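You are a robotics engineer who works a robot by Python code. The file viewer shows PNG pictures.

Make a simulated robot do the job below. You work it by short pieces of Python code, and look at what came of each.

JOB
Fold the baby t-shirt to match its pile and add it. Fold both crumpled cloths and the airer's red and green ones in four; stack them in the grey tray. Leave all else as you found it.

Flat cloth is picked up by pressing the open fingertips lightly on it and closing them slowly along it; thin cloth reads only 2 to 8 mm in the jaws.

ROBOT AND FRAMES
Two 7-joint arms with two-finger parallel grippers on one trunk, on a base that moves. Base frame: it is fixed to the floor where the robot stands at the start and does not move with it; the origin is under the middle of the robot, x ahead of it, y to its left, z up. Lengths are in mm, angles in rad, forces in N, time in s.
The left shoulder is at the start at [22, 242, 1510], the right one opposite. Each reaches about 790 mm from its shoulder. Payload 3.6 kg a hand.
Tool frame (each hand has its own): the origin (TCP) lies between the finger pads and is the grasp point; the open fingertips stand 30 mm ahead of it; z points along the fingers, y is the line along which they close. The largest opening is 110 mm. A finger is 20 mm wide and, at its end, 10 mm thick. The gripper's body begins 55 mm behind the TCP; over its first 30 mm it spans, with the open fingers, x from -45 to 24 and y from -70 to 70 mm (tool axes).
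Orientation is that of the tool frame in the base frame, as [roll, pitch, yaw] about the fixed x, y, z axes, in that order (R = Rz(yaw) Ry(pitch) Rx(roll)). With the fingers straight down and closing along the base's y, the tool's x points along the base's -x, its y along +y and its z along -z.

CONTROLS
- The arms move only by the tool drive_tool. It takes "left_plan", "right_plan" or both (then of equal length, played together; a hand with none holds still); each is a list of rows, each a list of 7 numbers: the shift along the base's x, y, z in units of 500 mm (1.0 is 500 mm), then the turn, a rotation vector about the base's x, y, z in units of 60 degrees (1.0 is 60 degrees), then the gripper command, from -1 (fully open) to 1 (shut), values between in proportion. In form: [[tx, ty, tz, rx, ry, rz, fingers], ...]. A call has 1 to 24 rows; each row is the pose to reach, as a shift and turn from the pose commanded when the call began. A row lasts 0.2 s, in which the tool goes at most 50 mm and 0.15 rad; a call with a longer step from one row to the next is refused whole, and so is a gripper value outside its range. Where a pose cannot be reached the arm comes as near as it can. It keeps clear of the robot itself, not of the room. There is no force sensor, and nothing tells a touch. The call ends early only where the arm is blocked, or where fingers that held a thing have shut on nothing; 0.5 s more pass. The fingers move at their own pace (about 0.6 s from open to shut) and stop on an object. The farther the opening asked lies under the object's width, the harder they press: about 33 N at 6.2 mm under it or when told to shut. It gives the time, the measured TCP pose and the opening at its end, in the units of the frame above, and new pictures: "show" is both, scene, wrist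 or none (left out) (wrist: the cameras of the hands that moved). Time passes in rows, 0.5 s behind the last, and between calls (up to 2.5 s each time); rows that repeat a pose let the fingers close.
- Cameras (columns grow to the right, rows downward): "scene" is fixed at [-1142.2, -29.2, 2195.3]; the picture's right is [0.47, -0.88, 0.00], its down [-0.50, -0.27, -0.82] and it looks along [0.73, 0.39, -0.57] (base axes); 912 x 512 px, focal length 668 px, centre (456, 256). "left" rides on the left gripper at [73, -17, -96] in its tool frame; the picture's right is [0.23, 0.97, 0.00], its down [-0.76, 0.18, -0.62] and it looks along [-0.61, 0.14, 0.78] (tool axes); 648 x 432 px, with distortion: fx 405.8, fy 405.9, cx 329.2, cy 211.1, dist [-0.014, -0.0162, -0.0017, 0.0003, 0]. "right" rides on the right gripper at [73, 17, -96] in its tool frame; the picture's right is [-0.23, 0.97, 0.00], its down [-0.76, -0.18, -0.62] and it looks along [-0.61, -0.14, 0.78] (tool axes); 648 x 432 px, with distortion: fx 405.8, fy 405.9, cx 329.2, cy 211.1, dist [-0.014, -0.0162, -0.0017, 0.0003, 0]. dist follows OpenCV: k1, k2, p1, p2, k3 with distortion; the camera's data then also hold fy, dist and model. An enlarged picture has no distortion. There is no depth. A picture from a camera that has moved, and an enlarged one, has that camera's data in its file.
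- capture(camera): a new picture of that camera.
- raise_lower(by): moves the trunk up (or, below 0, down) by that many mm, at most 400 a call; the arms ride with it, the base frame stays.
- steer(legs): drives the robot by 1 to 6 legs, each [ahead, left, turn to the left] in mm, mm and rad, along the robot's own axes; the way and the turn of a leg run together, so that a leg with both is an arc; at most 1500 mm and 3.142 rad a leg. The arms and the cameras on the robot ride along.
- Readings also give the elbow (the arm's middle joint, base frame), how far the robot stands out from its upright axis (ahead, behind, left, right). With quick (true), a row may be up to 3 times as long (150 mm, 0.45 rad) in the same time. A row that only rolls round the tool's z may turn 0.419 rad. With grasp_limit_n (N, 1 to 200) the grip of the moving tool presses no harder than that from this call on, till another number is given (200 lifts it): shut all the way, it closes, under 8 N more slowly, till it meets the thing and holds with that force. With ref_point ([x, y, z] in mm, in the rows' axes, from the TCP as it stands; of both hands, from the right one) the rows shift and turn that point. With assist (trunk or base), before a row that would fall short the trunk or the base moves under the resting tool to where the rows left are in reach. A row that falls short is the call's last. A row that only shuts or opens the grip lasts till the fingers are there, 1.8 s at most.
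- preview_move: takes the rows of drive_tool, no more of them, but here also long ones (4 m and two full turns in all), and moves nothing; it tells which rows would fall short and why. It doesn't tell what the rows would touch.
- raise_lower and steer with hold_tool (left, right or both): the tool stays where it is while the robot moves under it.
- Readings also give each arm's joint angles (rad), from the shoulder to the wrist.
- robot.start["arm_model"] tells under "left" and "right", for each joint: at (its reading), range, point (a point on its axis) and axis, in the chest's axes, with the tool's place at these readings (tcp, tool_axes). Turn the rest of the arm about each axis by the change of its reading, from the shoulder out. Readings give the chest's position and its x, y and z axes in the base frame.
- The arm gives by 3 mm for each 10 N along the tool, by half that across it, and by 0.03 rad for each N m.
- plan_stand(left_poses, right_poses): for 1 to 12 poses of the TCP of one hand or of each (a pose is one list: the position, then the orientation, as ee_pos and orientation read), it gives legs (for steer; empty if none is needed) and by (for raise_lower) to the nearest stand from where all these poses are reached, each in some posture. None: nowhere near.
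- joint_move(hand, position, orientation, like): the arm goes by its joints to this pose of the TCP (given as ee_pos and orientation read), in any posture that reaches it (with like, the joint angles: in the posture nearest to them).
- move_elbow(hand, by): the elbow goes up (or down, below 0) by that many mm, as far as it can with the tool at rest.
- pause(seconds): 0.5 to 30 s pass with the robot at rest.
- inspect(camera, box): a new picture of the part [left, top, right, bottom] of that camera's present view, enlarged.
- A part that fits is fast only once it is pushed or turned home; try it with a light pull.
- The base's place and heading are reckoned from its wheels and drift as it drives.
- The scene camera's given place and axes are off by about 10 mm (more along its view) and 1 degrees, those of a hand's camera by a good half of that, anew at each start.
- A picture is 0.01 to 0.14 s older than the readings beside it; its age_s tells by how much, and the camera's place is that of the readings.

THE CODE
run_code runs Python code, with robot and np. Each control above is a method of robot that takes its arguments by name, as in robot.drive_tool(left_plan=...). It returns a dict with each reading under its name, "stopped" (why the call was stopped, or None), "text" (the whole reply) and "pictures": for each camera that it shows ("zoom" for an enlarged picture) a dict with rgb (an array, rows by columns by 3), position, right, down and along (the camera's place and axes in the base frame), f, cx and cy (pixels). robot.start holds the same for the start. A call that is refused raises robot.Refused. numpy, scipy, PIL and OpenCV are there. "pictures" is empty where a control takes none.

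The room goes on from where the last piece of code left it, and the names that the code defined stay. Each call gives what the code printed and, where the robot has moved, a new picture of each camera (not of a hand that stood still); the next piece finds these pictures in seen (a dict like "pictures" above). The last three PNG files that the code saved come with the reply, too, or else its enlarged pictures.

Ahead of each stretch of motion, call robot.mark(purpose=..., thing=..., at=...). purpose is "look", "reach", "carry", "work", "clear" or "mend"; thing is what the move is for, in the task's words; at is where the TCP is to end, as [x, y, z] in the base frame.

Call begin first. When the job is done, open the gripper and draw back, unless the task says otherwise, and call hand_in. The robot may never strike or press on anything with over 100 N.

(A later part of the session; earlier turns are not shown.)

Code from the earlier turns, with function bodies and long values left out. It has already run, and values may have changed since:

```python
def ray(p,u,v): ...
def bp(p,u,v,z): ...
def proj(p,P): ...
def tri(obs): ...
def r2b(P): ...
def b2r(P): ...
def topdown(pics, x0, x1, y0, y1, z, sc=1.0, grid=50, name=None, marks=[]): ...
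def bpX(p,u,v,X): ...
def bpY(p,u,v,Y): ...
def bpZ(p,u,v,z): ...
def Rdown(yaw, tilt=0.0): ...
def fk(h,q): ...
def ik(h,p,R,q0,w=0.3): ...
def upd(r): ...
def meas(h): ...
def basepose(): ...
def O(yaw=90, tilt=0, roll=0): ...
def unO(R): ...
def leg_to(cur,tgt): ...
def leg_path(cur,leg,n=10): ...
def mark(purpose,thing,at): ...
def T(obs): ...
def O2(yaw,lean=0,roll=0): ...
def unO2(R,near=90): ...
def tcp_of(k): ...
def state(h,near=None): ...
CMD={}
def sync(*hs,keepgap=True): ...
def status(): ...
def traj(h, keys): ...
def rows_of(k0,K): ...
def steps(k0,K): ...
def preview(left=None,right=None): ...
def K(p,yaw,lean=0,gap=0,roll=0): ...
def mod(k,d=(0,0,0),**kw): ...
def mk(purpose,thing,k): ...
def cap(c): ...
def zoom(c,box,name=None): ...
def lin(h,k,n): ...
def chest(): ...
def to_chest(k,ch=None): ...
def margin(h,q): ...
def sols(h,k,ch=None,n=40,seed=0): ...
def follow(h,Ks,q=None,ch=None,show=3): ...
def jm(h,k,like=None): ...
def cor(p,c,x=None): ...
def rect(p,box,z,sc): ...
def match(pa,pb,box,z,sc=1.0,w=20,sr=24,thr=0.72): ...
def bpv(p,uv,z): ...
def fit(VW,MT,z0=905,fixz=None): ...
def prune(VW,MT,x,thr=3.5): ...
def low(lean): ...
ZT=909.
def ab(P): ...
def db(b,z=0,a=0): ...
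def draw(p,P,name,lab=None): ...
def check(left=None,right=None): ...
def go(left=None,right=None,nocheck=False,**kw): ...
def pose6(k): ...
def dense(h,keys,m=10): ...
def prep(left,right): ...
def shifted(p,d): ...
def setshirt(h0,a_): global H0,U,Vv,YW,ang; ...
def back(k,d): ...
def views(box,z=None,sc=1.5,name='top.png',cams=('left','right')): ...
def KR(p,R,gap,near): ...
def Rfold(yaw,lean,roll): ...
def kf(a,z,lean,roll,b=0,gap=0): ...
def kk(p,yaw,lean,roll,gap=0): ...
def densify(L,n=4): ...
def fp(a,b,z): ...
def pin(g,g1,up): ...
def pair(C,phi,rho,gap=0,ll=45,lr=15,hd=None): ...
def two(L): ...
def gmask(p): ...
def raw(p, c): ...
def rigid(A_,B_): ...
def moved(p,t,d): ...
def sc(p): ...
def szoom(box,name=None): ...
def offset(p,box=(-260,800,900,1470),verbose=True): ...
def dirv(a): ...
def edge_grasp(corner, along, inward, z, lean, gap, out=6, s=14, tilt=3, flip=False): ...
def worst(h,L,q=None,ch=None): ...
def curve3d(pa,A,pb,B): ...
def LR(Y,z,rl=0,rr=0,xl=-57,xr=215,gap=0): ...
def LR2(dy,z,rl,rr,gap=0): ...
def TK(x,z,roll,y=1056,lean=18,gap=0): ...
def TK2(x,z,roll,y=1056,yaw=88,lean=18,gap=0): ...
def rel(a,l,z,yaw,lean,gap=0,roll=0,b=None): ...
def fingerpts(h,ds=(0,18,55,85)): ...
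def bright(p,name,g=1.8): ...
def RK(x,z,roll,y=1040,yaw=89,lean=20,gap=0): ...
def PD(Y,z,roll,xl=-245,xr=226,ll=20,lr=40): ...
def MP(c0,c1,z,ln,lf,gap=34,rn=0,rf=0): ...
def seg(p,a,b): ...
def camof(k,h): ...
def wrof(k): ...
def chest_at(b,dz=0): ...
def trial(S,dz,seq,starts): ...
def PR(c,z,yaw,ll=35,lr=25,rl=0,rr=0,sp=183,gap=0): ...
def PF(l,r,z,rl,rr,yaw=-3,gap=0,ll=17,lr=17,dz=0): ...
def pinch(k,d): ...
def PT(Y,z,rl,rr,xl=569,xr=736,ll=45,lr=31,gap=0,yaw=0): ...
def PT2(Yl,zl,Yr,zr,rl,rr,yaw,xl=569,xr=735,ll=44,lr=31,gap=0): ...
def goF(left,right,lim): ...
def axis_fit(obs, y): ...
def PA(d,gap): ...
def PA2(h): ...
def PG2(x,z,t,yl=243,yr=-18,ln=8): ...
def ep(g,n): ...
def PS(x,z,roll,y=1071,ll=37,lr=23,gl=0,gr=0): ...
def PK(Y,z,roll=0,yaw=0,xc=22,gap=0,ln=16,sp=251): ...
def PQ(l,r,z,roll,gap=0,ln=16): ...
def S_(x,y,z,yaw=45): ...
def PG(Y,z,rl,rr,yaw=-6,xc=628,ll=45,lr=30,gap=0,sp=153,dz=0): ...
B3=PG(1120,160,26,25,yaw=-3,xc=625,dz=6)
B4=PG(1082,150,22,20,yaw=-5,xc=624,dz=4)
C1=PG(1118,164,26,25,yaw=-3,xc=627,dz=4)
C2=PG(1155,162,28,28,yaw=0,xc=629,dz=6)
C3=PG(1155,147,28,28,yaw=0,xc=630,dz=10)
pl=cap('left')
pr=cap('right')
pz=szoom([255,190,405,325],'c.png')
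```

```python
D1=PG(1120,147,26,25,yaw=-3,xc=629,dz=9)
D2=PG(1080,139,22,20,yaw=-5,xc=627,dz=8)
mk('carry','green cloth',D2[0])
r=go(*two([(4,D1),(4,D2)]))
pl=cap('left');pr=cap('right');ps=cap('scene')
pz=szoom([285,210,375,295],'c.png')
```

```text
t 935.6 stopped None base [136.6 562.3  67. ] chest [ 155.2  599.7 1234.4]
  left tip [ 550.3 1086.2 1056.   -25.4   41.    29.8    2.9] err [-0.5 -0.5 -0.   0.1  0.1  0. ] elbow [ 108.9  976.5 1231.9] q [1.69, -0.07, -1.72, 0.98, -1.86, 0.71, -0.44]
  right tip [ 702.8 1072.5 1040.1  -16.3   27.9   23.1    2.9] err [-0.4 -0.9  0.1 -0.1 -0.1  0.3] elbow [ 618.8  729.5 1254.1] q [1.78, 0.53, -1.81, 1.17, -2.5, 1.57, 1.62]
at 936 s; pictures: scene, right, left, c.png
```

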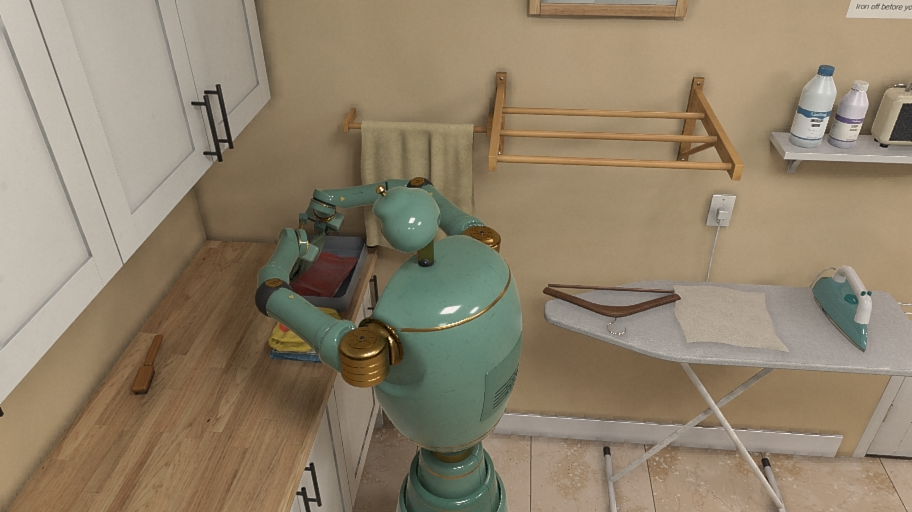

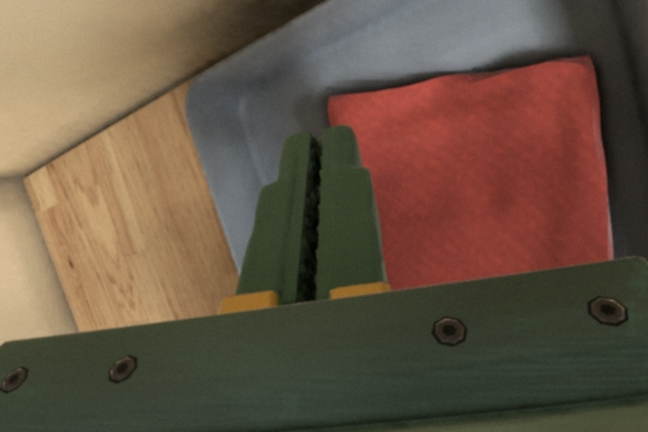

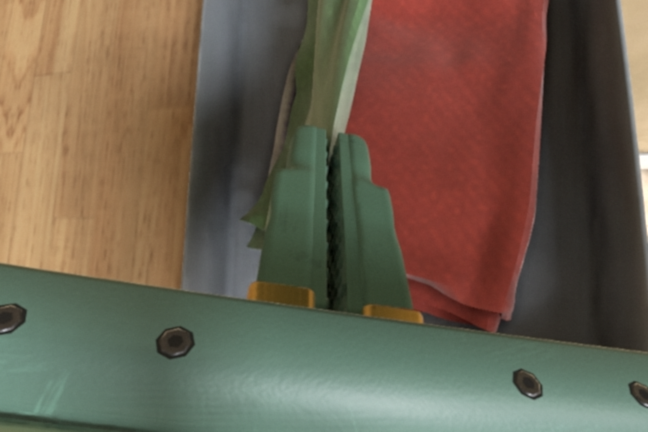

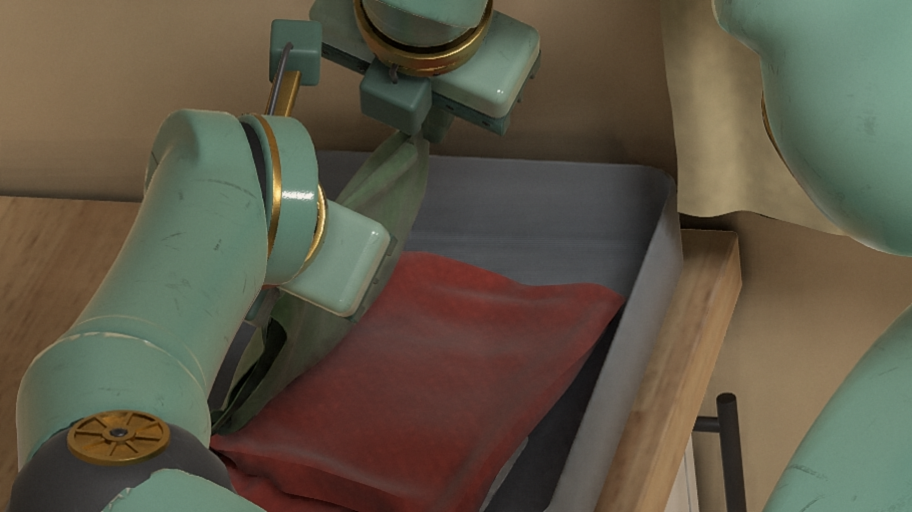

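```python
D3=PG(1045,116,16,12,yaw=-6,xc=625,dz=6)
D4=PG(1018,86,10,4,yaw=-6,xc=623,dz=4)
mk('carry','green cloth',D4[0])
r=go(*two([(4,D3),(4,D4)]))
pl=cap('left');pr=cap('right');ps=cap('scene')
pz=szoom([285,210,375,295],'c.png')
```

```text
t 937.9 stopped None base [136.6 562.3  67. ] chest [ 155.1  599.9 1234.4]
  left tip [ 546.1 1025.6  998.6  -15.7   44.    13.9    2.9] err [-0.8 -0.4 -0.4  0.1 -0.1 -0.1] elbow [ 105.   977.2 1198.9] q [1.58, -0.06, -1.71, 1.07, -1.82, 0.71, -0.36]
  right tip [ 698.7 1010.1  991.    -8.3   29.9    4.8    2.9] err [-0.4  0.1 -0.  -0.  -0.   0.2] elbow [ 621.1  727.5 1248.9] q [1.77, 0.54, -1.92, 1.21, -2.44, 1.75, 1.48]
at 938 s; pictures: scene, right, left, c.png
```

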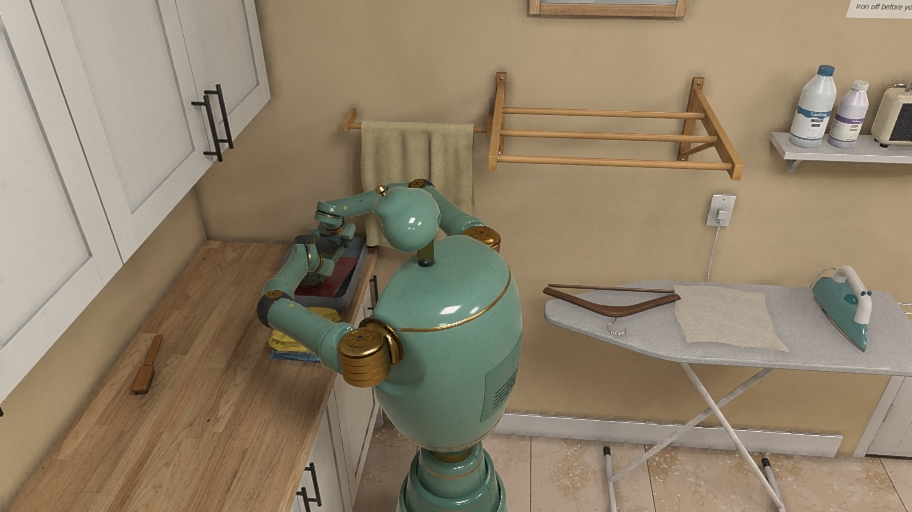

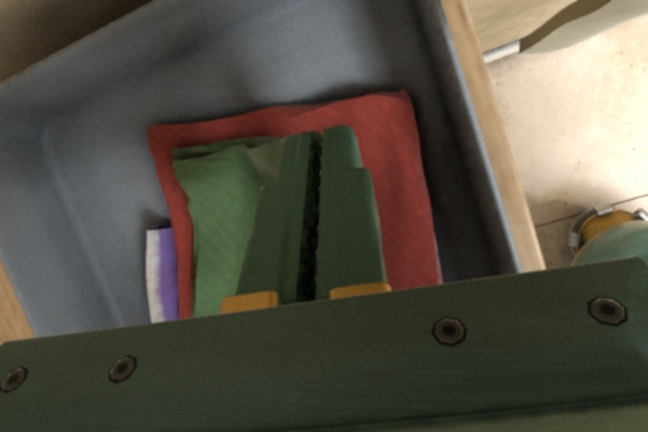

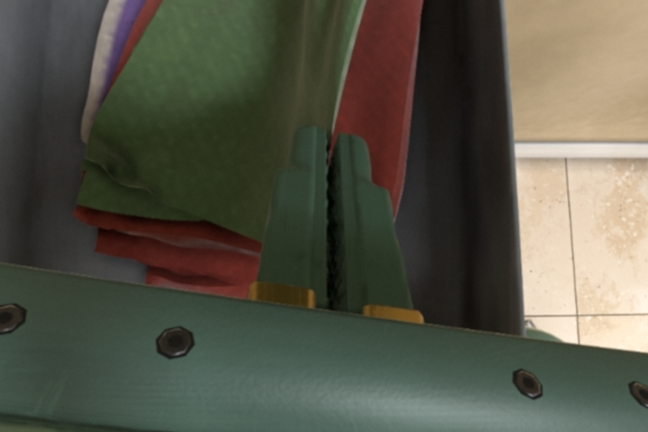

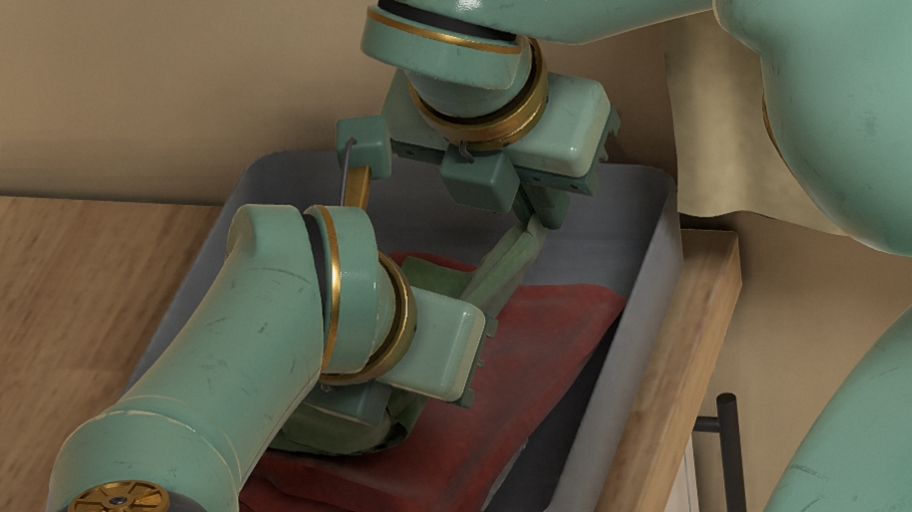

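```python
z1=zoom('left',[50,100,290,260],'a.png')
z2=zoom('right',[130,100,310,220],'b.png')
topdown([pr,pl],430,820,900,1230,ZT+42,2.0,name='c.png')
print('gR',np.round(bpZ(pr,174,152,ZT+38)),'redR',np.round(bpZ(pr,148,127,ZT+28)),np.round(bpZ(pr,407,90,ZT+22)))
print('gL',np.round(bpZ(pl,78,203,ZT+48)),'redL',np.round(bpZ(pl,75,215,ZT+42)))
```

```text
gR [ 724. 1094.  947.] redR [ 742. 1110.  937.] [718. 977. 931.]
gL [ 529. 1141.  957.] redL [ 524. 1145.  951.]
at 938 s; pictures: a.png, b.png, c.png
```

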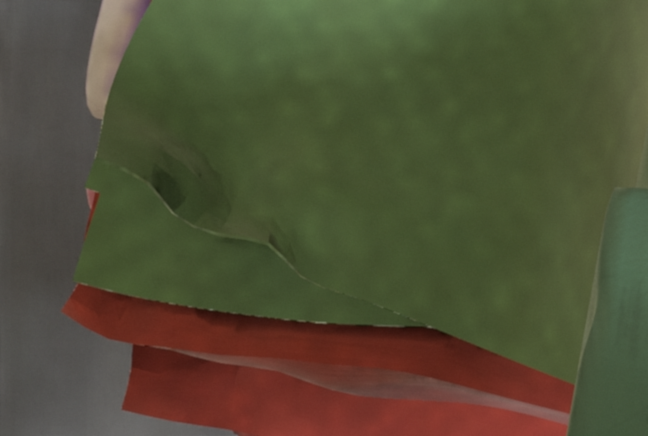

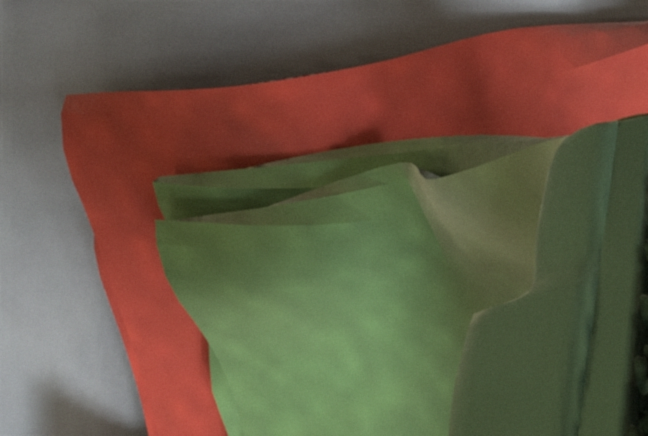

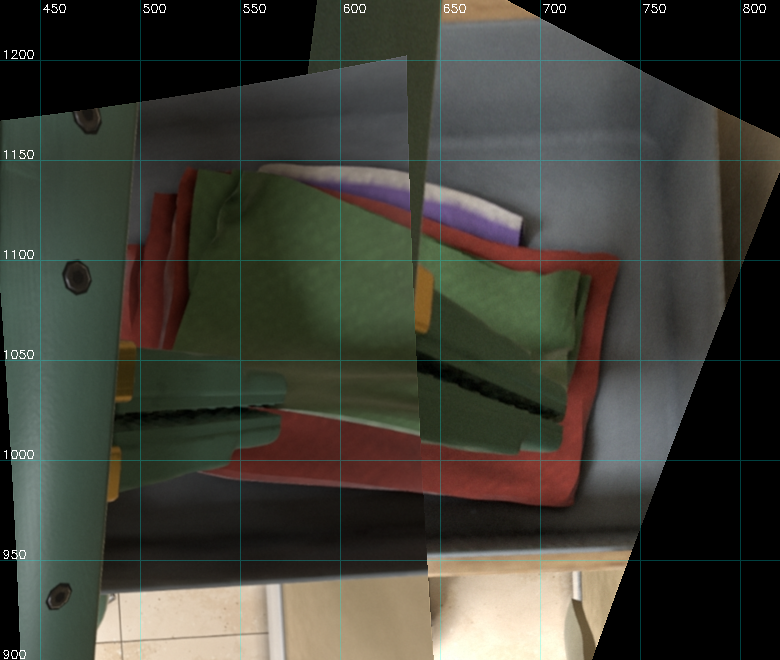

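```python
D5=PG(1002,72,8,0,yaw=-8,xc=620,dz=4)
D6=PG(992,56,6,-4,yaw=-10,xc=617,dz=4)
L=[D5,D6]
for i,h in enumerate(['left','right']):
    print(h,worst(h,[CMD[h]]+[k[i] for k in L]))
mk('carry','green cloth',D6[0])
r=go(*two([(2,D5),(3,D6)]))
pl=cap('left');pr=cap('right');ps=cap('scene')
pz=szoom([285,210,375,305],'c.png')
topdown([pr,pl],430,820,900,1230,ZT+48,2.0,name='a.png');
```

```text
left (0, np.float64(0.34), np.float64(106.0))
right (0, np.float64(0.42), np.float64(621.0))
t 939.3 stopped None base [136.5 562.3  67. ] chest [ 155.1  599.9 1234.4]
  left tip [ 540.7 1004.9  968.5  -15.9   44.6    8.4    2.9] err [-0.9 -0.4 -0.5  0.1 -0.1 -0.1] elbow [ 102.8  974.9 1175.9] q [1.51, -0.06, -1.68, 1.05, -1.72, 0.72, -0.52]
  right tip [691.3 978.8 961.4  -7.6  29.9  -4.7   2.9] err [-1.1  0.1  0.4  0.1 -0.  -0.1] elbow [ 614.1  736.1 1238. ] q [1.74, 0.5, -1.98, 1.16, -2.4, 1.85, 1.44]
at 939 s; pictures: scene, right, left, c.png, a.png
```

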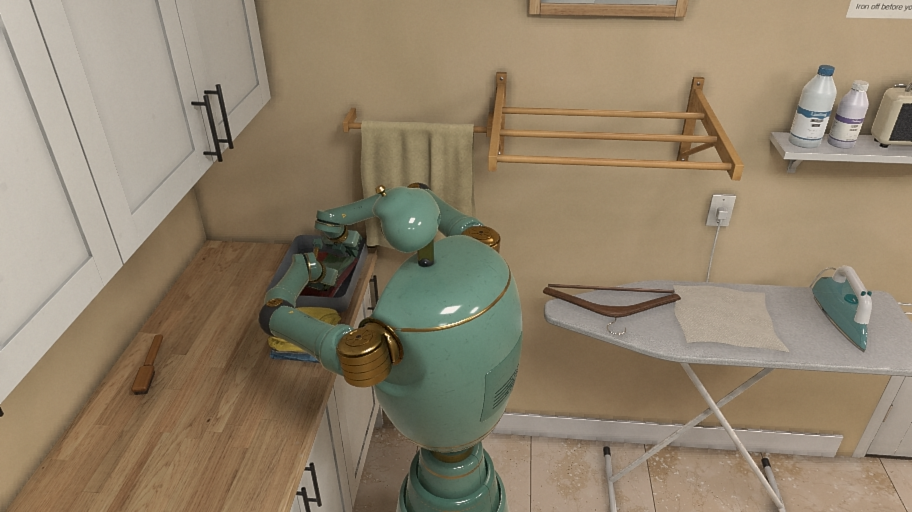

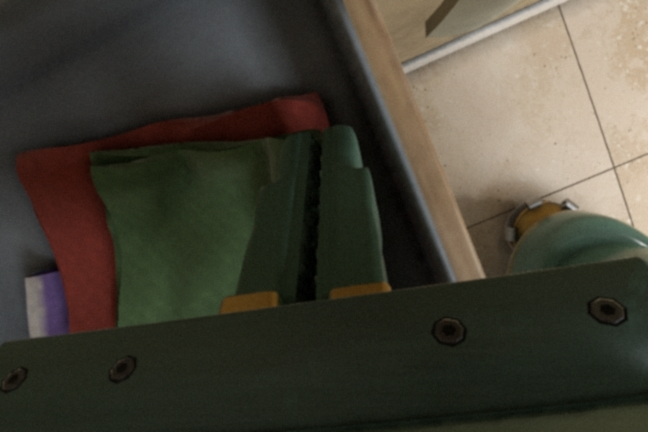

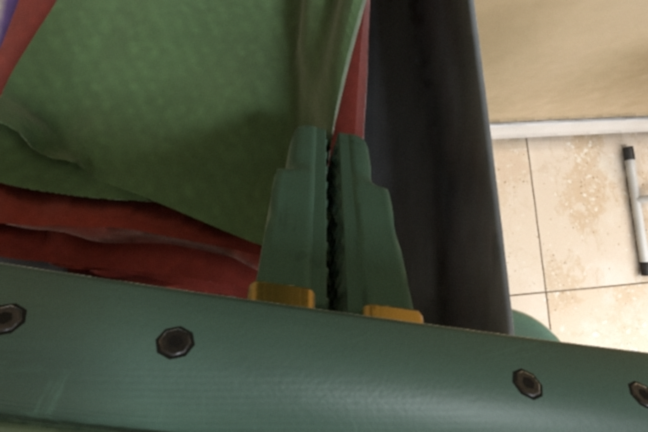

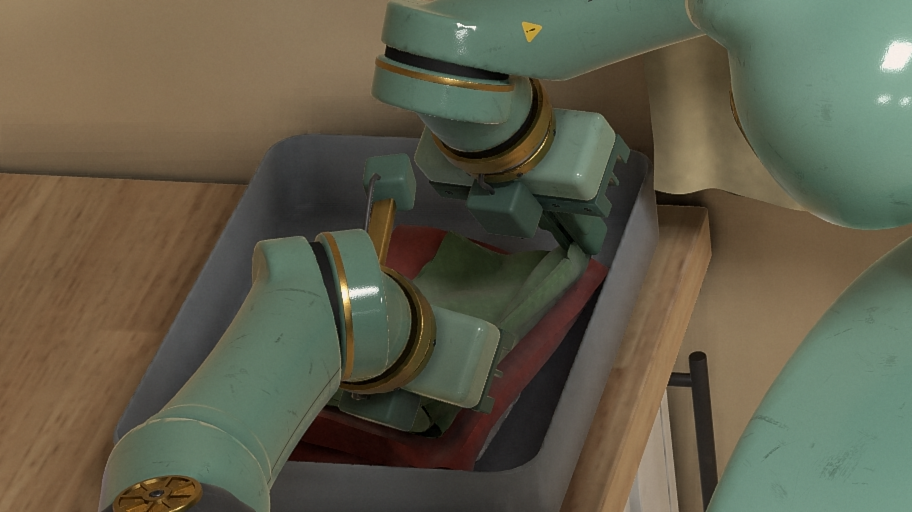

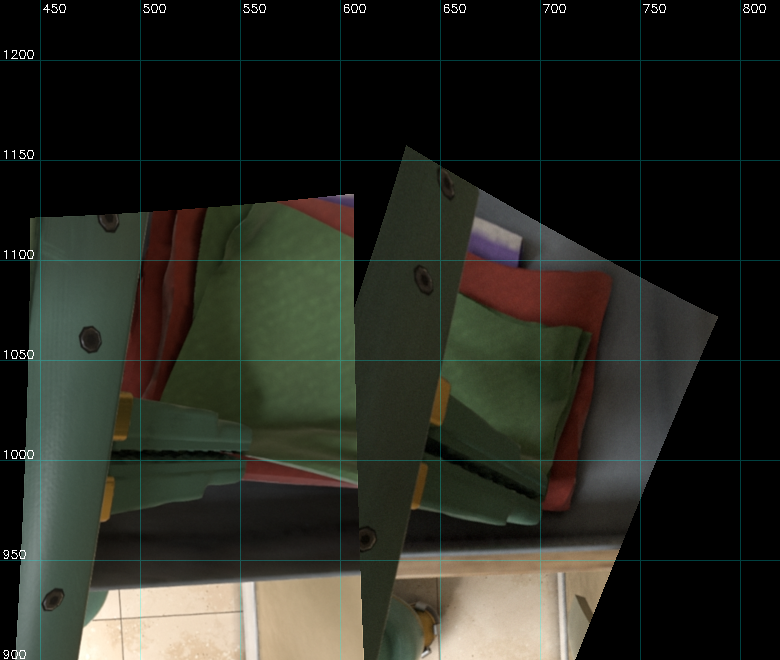

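```python
for z in (30,36,42): print(z,'gR',np.round(bpZ(pr,90,152,ZT+z)),'gR top',np.round(bpZ(pr,92,165,ZT+z)))
for z in (22,28): print(z,'red',np.round(bpZ(pr,17,155,ZT+z)),np.round(bpZ(pr,320,95,ZT+z)))
print('rim',np.round(bpZ(pr,345,0,ZT+60)),np.round(bpZ(pr,455,275,ZT+60)),np.round(bpZ(pl,472,0,ZT+60)),np.round(bpZ(pl,512,325,ZT+60)))
z2=zoom('right',[60,70,420,310],'b.png')
bright(z2,'b.png',1.9)
z3=szoom([318,232,358,270],'c.png');bright(z3,'c.png',1.6)
z1=zoom('left',[150,0,480,220]);bright(z1,'a.png',1.5)
```

```text
30 gR [ 730. 1074.  939.] gR top [ 725. 1076.  939.]
36 gR [ 728. 1070.  945.] gR top [ 723. 1072.  945.]
42 gR [ 727. 1067.  951.] gR top [ 722. 1068.  951.]
22 red [ 743. 1112.  931.] [716. 975. 931.]
28 red [ 742. 1107.  937.] [716. 975. 937.]
rim [735. 956. 969.] [637. 953. 969.] [602. 949. 969.] [480. 941. 969.]
at 939 s; pictures: b.png, c.png, a.png
```

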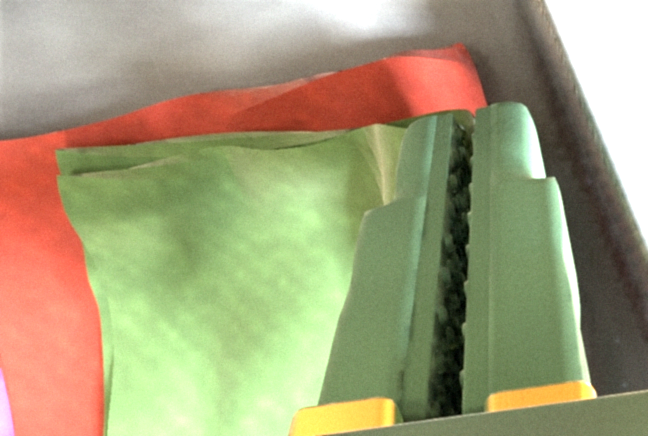

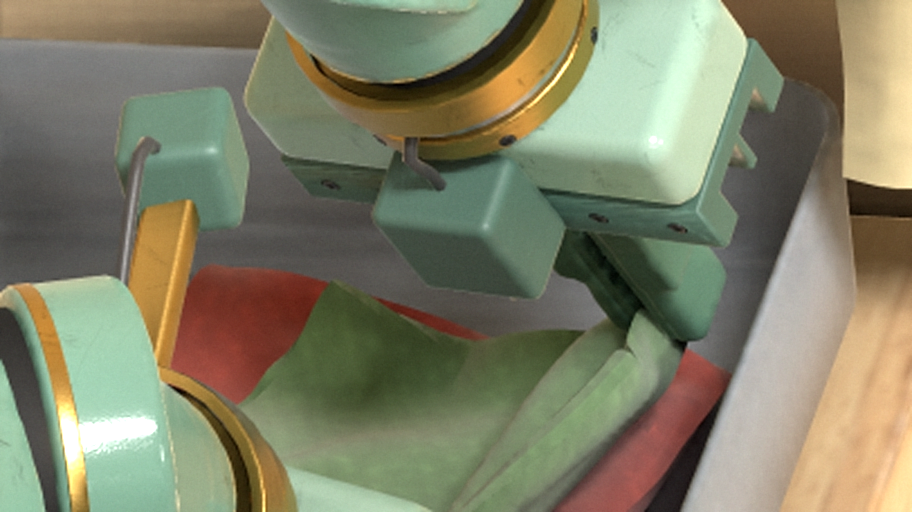

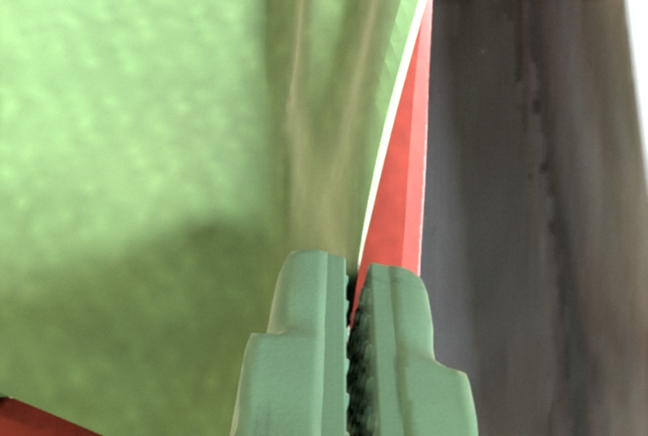

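```python
def PH(Yl,zl,Yr,zr,rl,rr,xc=626,ll=45,lr=30,gap=0,sp=153):
    dx=np.sqrt(sp**2-(Yr-Yl)**2-0.5*(zr-zl)**2);yaw=np.degrees(np.arctan2(Yr-Yl,dx))
    return (kk([xc-dx/2,Yl,ZT+zl],yaw,ll,rl,gap),kk([xc+dx/2,Yr,ZT+zr],yaw,lr,rr,gap))
U=[PH(1030,100,1012,92,12,6,xc=620),PH(1068,145,1060,138,20,18,xc=624),PH(1110,168,1125,158,26,26,xc=628),PH(1127,168,1152,153,28,28,xc=631),PH(1129,160,1152,137,28,28,xc=632)]
V=[PH(1102,156,1118,137,25,25,xc=631),PH(1072,140,1080,127,20,20,xc=630),PH(1045,116,1050,104,15,15,xc=629),PH(1025,88,1030,78,11,11,xc=628),PH(1015,60,1020,52,8,9,xc=628)]
for i,h in enumerate(['left','right']):
    print(h,worst(h,[CMD[h]]+[k[i] for k in U]),worst(h,[CMD[h]]+[k[i] for k in U+V]))
print(check(*two([(2,k) for k in U+V])))
for k in U+V:
    c=camof(k[0],'left');print(np.round(c),np.round(wrof(k[1])),round(float(np.min([np.linalg.norm(c-(k[1][:3]+t*(wrof(k[1])-k[1][:3]))) for t in np.linspace(0,1,20)]))))
c=camof(CMD['left'],'left');k=CMD['right'];print(round(float(np.min([np.linalg.norm(c-(k[:3]+t*(wrof(k)-k[:3]))) for t in np.linspace(0,1,20)]))))
```

```text
left (0, np.float64(0.22), np.float64(137.0)) (0, np.float64(0.22), np.float64(137.0))
right (0, np.float64(0.37), np.float64(625.0)) (0, np.float64(0.37), np.float64(636.0))
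every row is in reach
[ 505. 1022. 1150.] [ 584. 1005. 1190.] 90
[ 509. 1038. 1192.] [ 587. 1007. 1228.] 92
[ 519. 1060. 1211.] [ 603. 1031. 1238.] 93
[ 527. 1070. 1209.] [ 612. 1046. 1230.] 91
[ 527. 1073. 1201.] [ 612. 1047. 1214.] 89
[ 523. 1054. 1200.] [ 606. 1026. 1219.] 90
[ 518. 1038. 1187.] [ 600. 1009. 1215.] 91
[ 516. 1024. 1165.] [ 597.  997. 1197.] 91
[ 514. 1014. 1138.] [ 596.  990. 1174.] 92
[ 514. 1011. 1111.] [ 595.  987. 1149.] 93
91
at 939 s; pictures: scene
```

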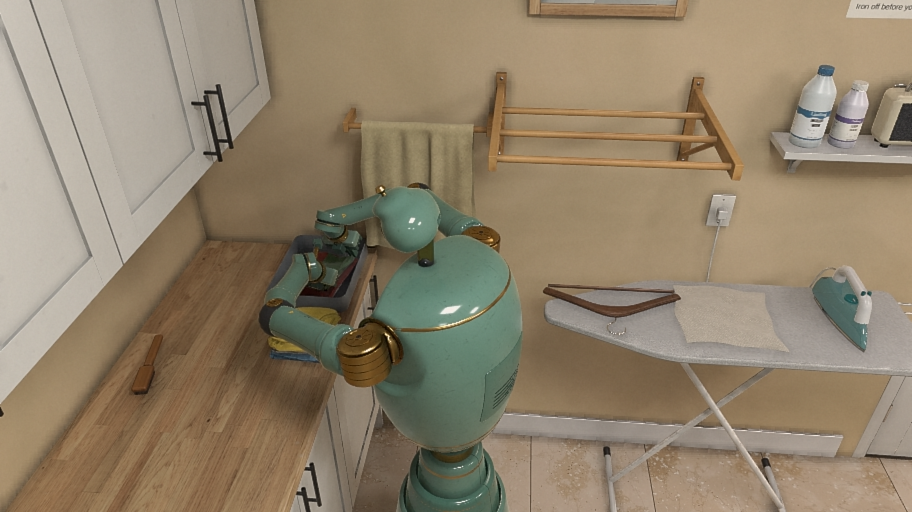

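```python
V=[PH(1102,156,1118,137,25,23,xc=631),PH(1072,140,1080,127,20,16,xc=630),PH(1045,116,1050,104,15,10,xc=629),PH(1025,88,1030,78,11,6,xc=628),PH(1015,60,1020,52,8,4,xc=628)]
print(worst('right',[CMD['right']]+[k[1] for k in U+V]))
mk('mend','green cloth',U[-1][0])
r=go(*two([(3,U[0]),(3,U[1]),(4,U[2]),(3,U[3]),(3,U[4])]))
pl=cap('left');pr=cap('right');ps=cap('scene')
pz=szoom([265,200,375,305],'c.png')
```

```text
(0, np.float64(0.37), np.float64(625.0))
t 943.0 stopped None base [136.5 562.3  67. ] chest [ 155.   600.  1234.4]
  left tip [ 556.6 1129.2 1068.6  -16.4   38.6   36.7    2.9] err [-0.2  0.2 -0.4  0.1 -0.  -0.2] elbow [ 136.5  957.2 1243. ] q [1.74, -0.18, -1.81, 0.84, -2.1, 0.75, -0.11]
  right tip [ 706.2 1152.3 1046.3   -6.2   26.1   31.3    2.9] err [-1.   0.3  0.3  0.3 -0.1 -0.2] elbow [ 591.1  758.8 1230. ] q [1.68, 0.41, -1.64, 0.84, -2.4, 1.23, 1.41]
at 943 s; pictures: scene, right, left, c.png
```

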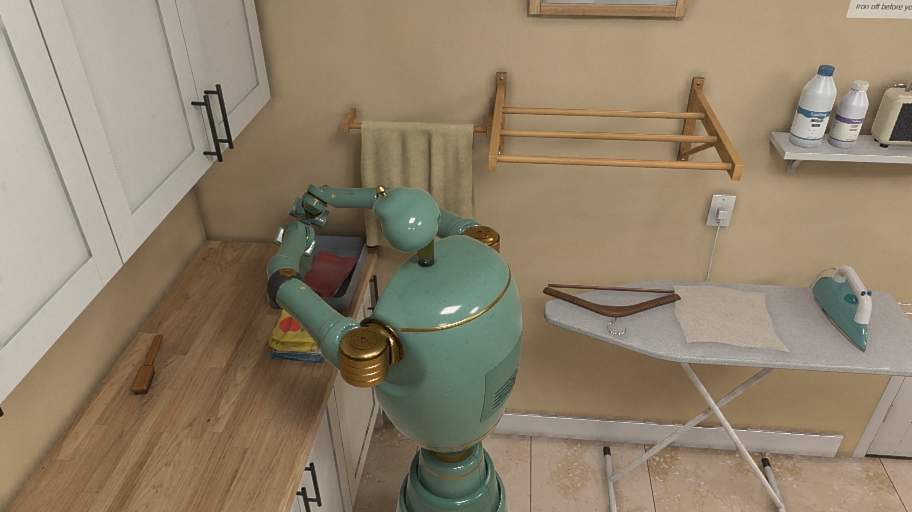

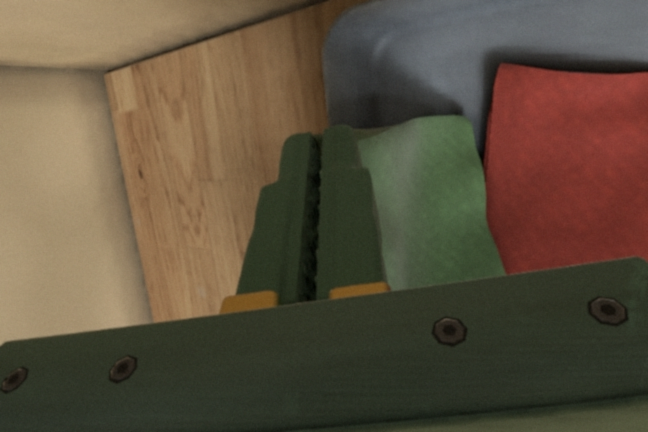

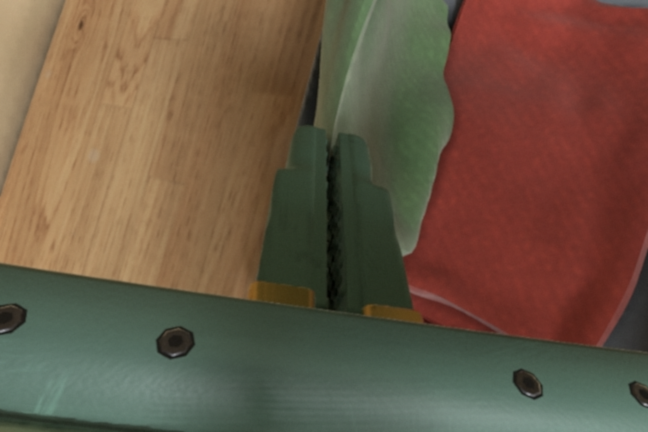

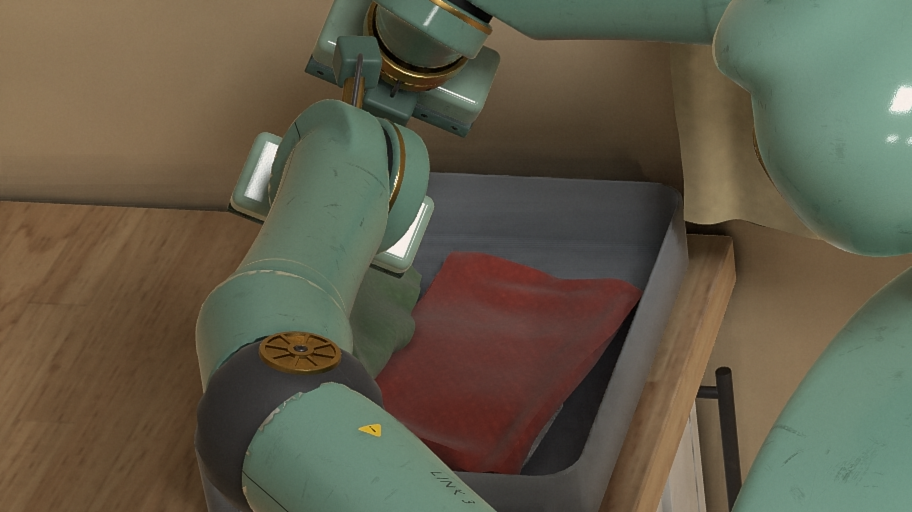

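```python
z1=zoom('left',[300,0,540,280]);bright(z1,'a.png',1.4)
z2=zoom('right',[340,90,580,290]);bright(z2,'b.png',1.5)
z3=szoom([295,245,335,285]);bright(z3,'c.png',1.8)
for uv in [(412,252),(432,195),(453,130),(443,72),(450,25)]: print(uv,np.round(bpZ(pl,*uv,ZT+45)))
for uv in [(468,118),(485,175),(487,220),(505,272)]: print(uv,np.round(bpZ(pr,*uv,ZT+32)))
```

```text
(412, 252) [ 536. 1107.  954.]
(432, 195) [ 572. 1105.  954.]
(453, 130) [ 615. 1104.  954.]
(443, 72) [ 650. 1120.  954.]
(450, 25) [ 682. 1124.  954.]
(468, 118) [ 714. 1133.  941.]
(485, 175) [ 684. 1123.  941.]
(487, 220) [ 659. 1122.  941.]
(505, 272) [ 630. 1112.  941.]
at 943 s; pictures: a.png, b.png, c.png
```

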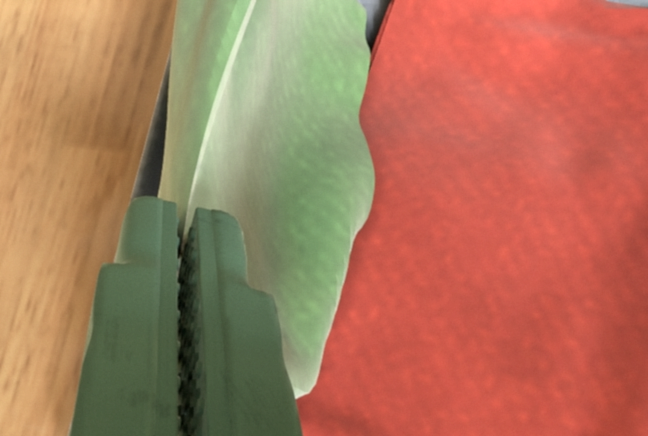

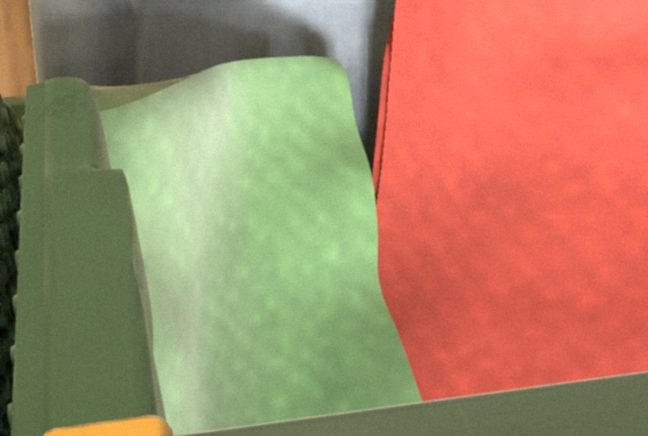

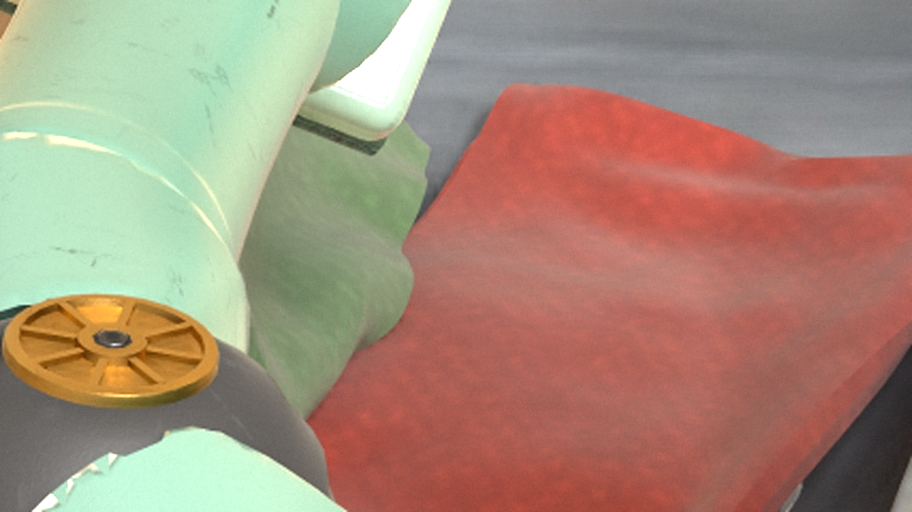

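```python
mk('mend','green cloth',V[3][0])
r=go(*two([(3,V[0]),(3,V[1]),(3,V[2]),(3,V[3])]))
pl=cap('left');pr=cap('right');ps=cap('scene')
pz=szoom([285,210,375,305],'c.png')
topdown([pr,pl],430,820,900,1230,ZT+42,2.0,name='a.png');
```

```text
t 945.9 stopped None base [136.5 562.3  67. ] chest [ 154.9  599.9 1234.7]
  left tip [ 550.8 1024.6  997.2   -9.1   44.2   15.5    2.9] err [-0.8 -0.4  0.2 -0.2  0.3  0.1] elbow [ 112.7  972.8 1210. ] q [1.62, -0.09, -1.79, 1.12, -2.05, 0.69, 0.03]
  right tip [ 703.2 1029.8  986.8   -1.7   29.9    6.8    2.9] err [-1.2 -0.2 -0.2 -0.1  0.  -0.1] elbow [ 623.7  725.4 1240.3] q [1.74, 0.55, -1.88, 1.19, -2.46, 1.64, 1.41]
at 946 s; pictures: scene, right, left, c.png, a.png
```

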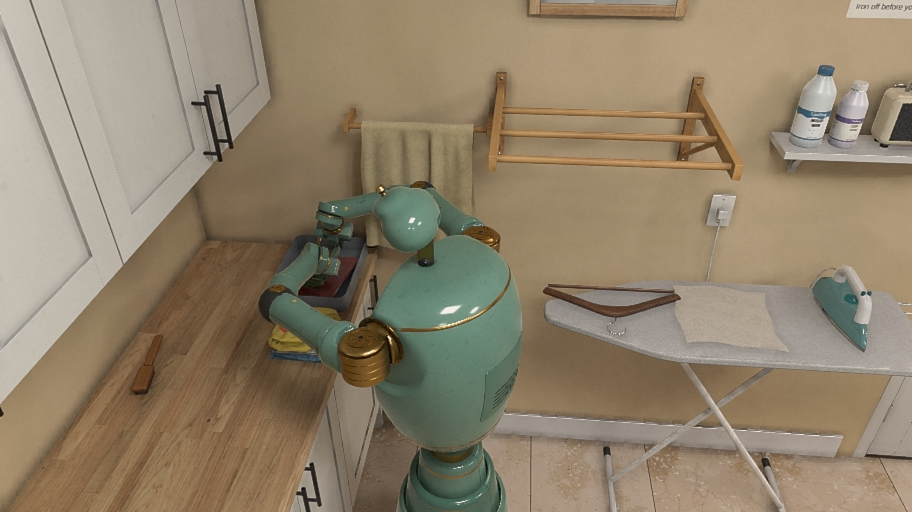

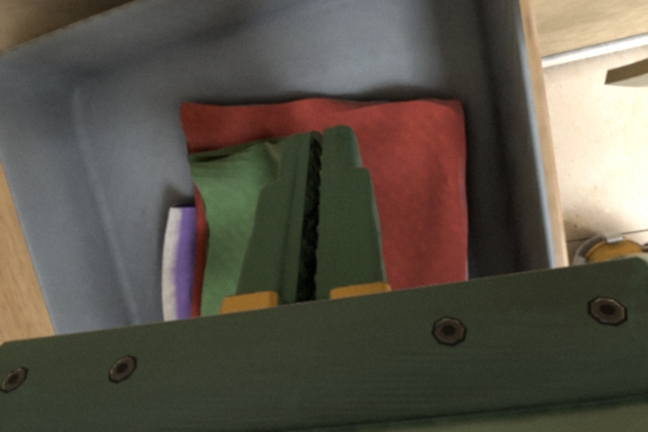

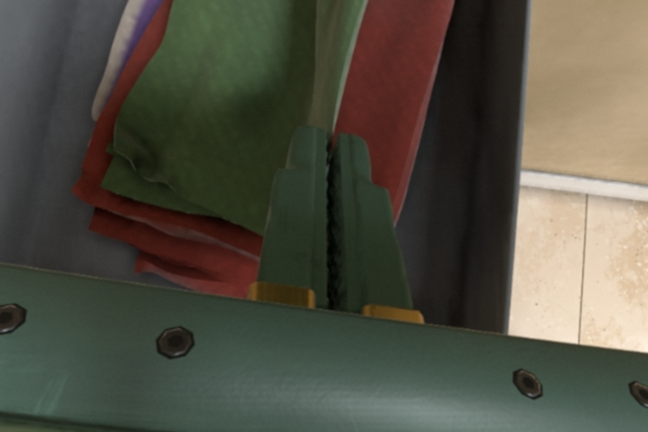

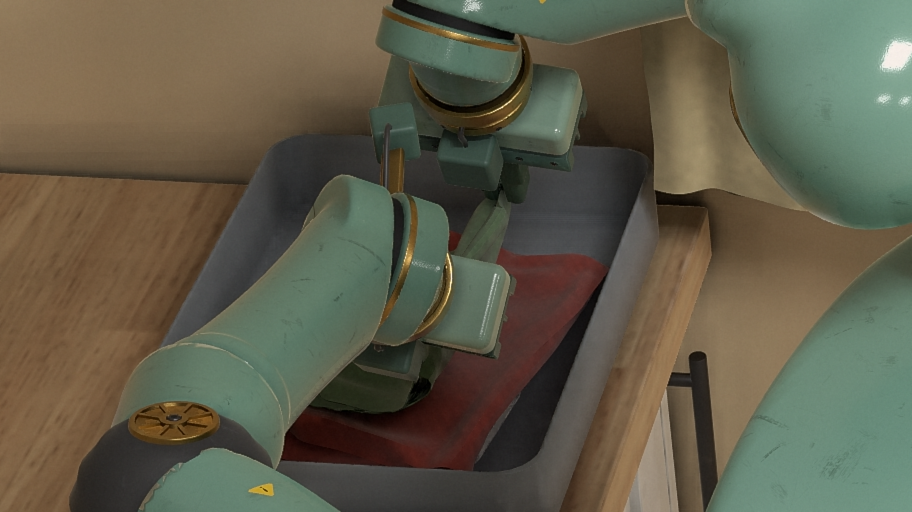

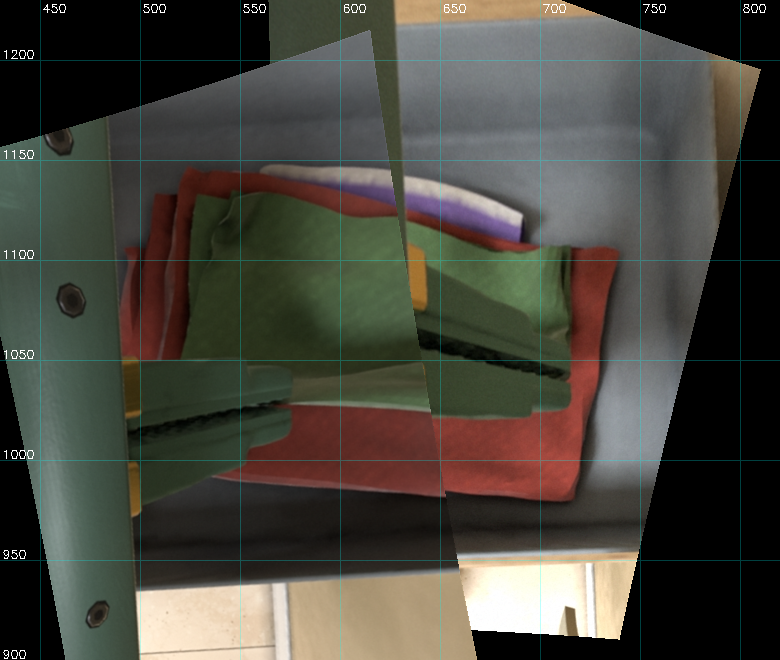

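```python
V4=PH(1008,60,1015,50,8,5,xc=626)
def rel(k,dy,b,up,gap): return mod(back(k,b),(0,dy,up),gap=gap)
R1=(rel(V4[0],-3,0,0,20),rel(V4[1],-8,0,0,20))
R2=(rel(V4[0],-8,10,0,22),rel(V4[1],-22,6,0,22))
R3=(rel(V4[0],-12,28,10,22),rel(V4[1],-32,26,10,22))
R4=(rel(V4[0],-6,60,70,22),rel(V4[1],-15,60,75,22))
LL=[V4,R1,R2,R3,R4]
for i,h in enumerate(['left','right']):
    print(h,worst(h,[CMD[h]]+[k[i] for k in LL]))
print(check(*two([(3,k) for k in LL])))
for k in LL: print(np.round(k[0]),np.round(k[1]))
```

```text
left (0, np.float64(0.3), np.float64(114.0))
right (0, np.float64(0.35), np.float64(651.0))
every row is in reach
[ 550. 1008.  969.   -5.   44.   11.    0.] [ 702. 1015.  959.   -0.   30.    6.    0.]
[ 550. 1005.  969.   -5.   44.   11.   20.] [ 702. 1007.  959.   -0.   30.    6.   20.]
[543. 999. 976.  -5.  44.  11.  22.] [699. 992. 964.  -0.  30.   6.  22.]
[530. 992. 999.  -5.  44.  11.  22.] [689. 980. 991.  -0.  30.   6.  22.]
[ 508.  994. 1081.   -5.   44.   11.   22.] [ 673.  994. 1086.   -0.   30.    6.   22.]
at 946 s; pictures: scene
```

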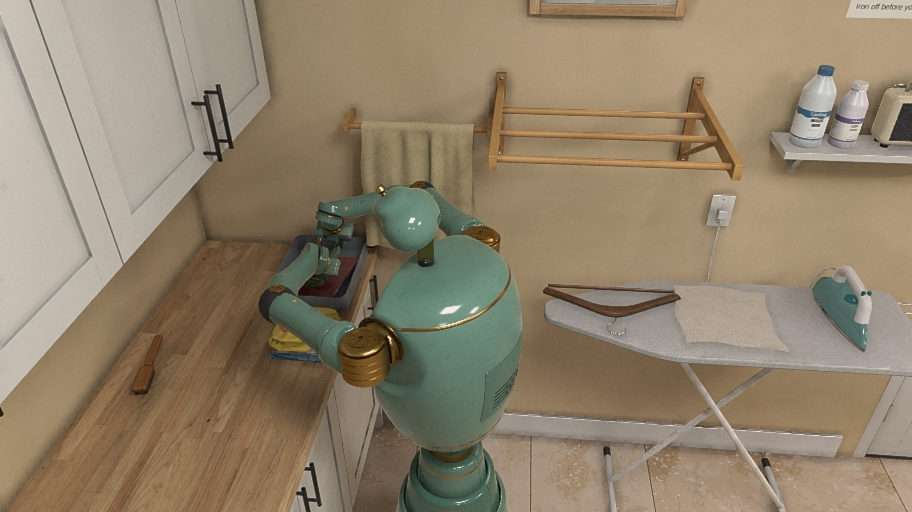

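```python
def rr_(dy,b,up,roll,gap):
    k=kk(V4[1][:3],2.6,30,roll,gap);return mod(back(k,b),(0,dy,up),gap=gap)
R1=(R1[0],rr_(-8,0,0,2,20));R2=(R2[0],rr_(-24,6,0,-3,22));R3=(R3[0],rr_(-36,26,10,-6,22));R4=(R4[0],rr_(-15,60,75,-2,22))
LL=[V4,R1,R2,R3,R4]
w=worst('right',[CMD['right']]+[k[1] for k in LL]);print(w)
for k in LL:
    c=camof(k[0],'left');print(round(float(np.min([np.linalg.norm(c-(k[1][:3]+t*(wrof(k[1])-k[1][:3]))) for t in np.linspace(0,1,20)]))),end=' ')
assert w[2]<634
mk('carry','green cloth',V4[0])
r=go(*two([(3,V4)]))
mk('clear','green cloth',R4[0])
r=go(*two([(3,R1),(2,R2),(3,R3),(4,R4)]))
pl=cap('left');pr=cap('right');ps=cap('scene')
pz=szoom([285,215,375,310],'c.png')
topdown([pr,pl],430,820,900,1230,ZT+48,2.0,name='a.png');
```

```text
(0, np.float64(0.38), np.float64(631.0))
90 89 91 95 107 t 946.9 stopped None base [136.5 562.3  67. ] chest [ 155.1  599.7 1234.7]
  left tip [ 549.  1008.   968.8   -5.2   44.5   11.4    2.9] err [-0.7  0.  -0.2  0.1  0.   0.1] elbow [ 112.9  970.4 1192.8] q [1.57, -0.09, -1.8, 1.14, -2.1, 0.67, 0.12]
  right tip [ 701.6 1014.6  958.9   -0.1   30.     5.7    2.9] err [-0.8 -0.4 -0.1  0.2  0.1 -0.1] elbow [ 631.   716.8 1228.3] q [1.69, 0.59, -1.89, 1.25, -2.49, 1.61, 1.45]
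t 949.8 stopped None base [136.5 562.3  67. ] chest [ 155.   599.8 1234. ]
  left tip [ 507.1  994.1 1081.3   -5.1   44.5   11.3   22.6] err [-0.5 -0.1  0.3  0.2  0.   0. ] elbow [  66.5  996.8 1271. ] q [1.82, 0.08, -1.74, 1.48, -2.07, 0.84, 0.21]
  right tip [ 670.8 1000.3 1086.9    3.8   30.1   -2.4   22.6] err [-1.5 -0.1  0.9  0.1  0.1 -0.1] elbow [ 614.5  719.7 1313. ] q [2.01, 0.53, -1.99, 1.31, -2.35, 1.93, 1.21]
at 950 s; pictures: scene, right, left, c.png, a.png
```

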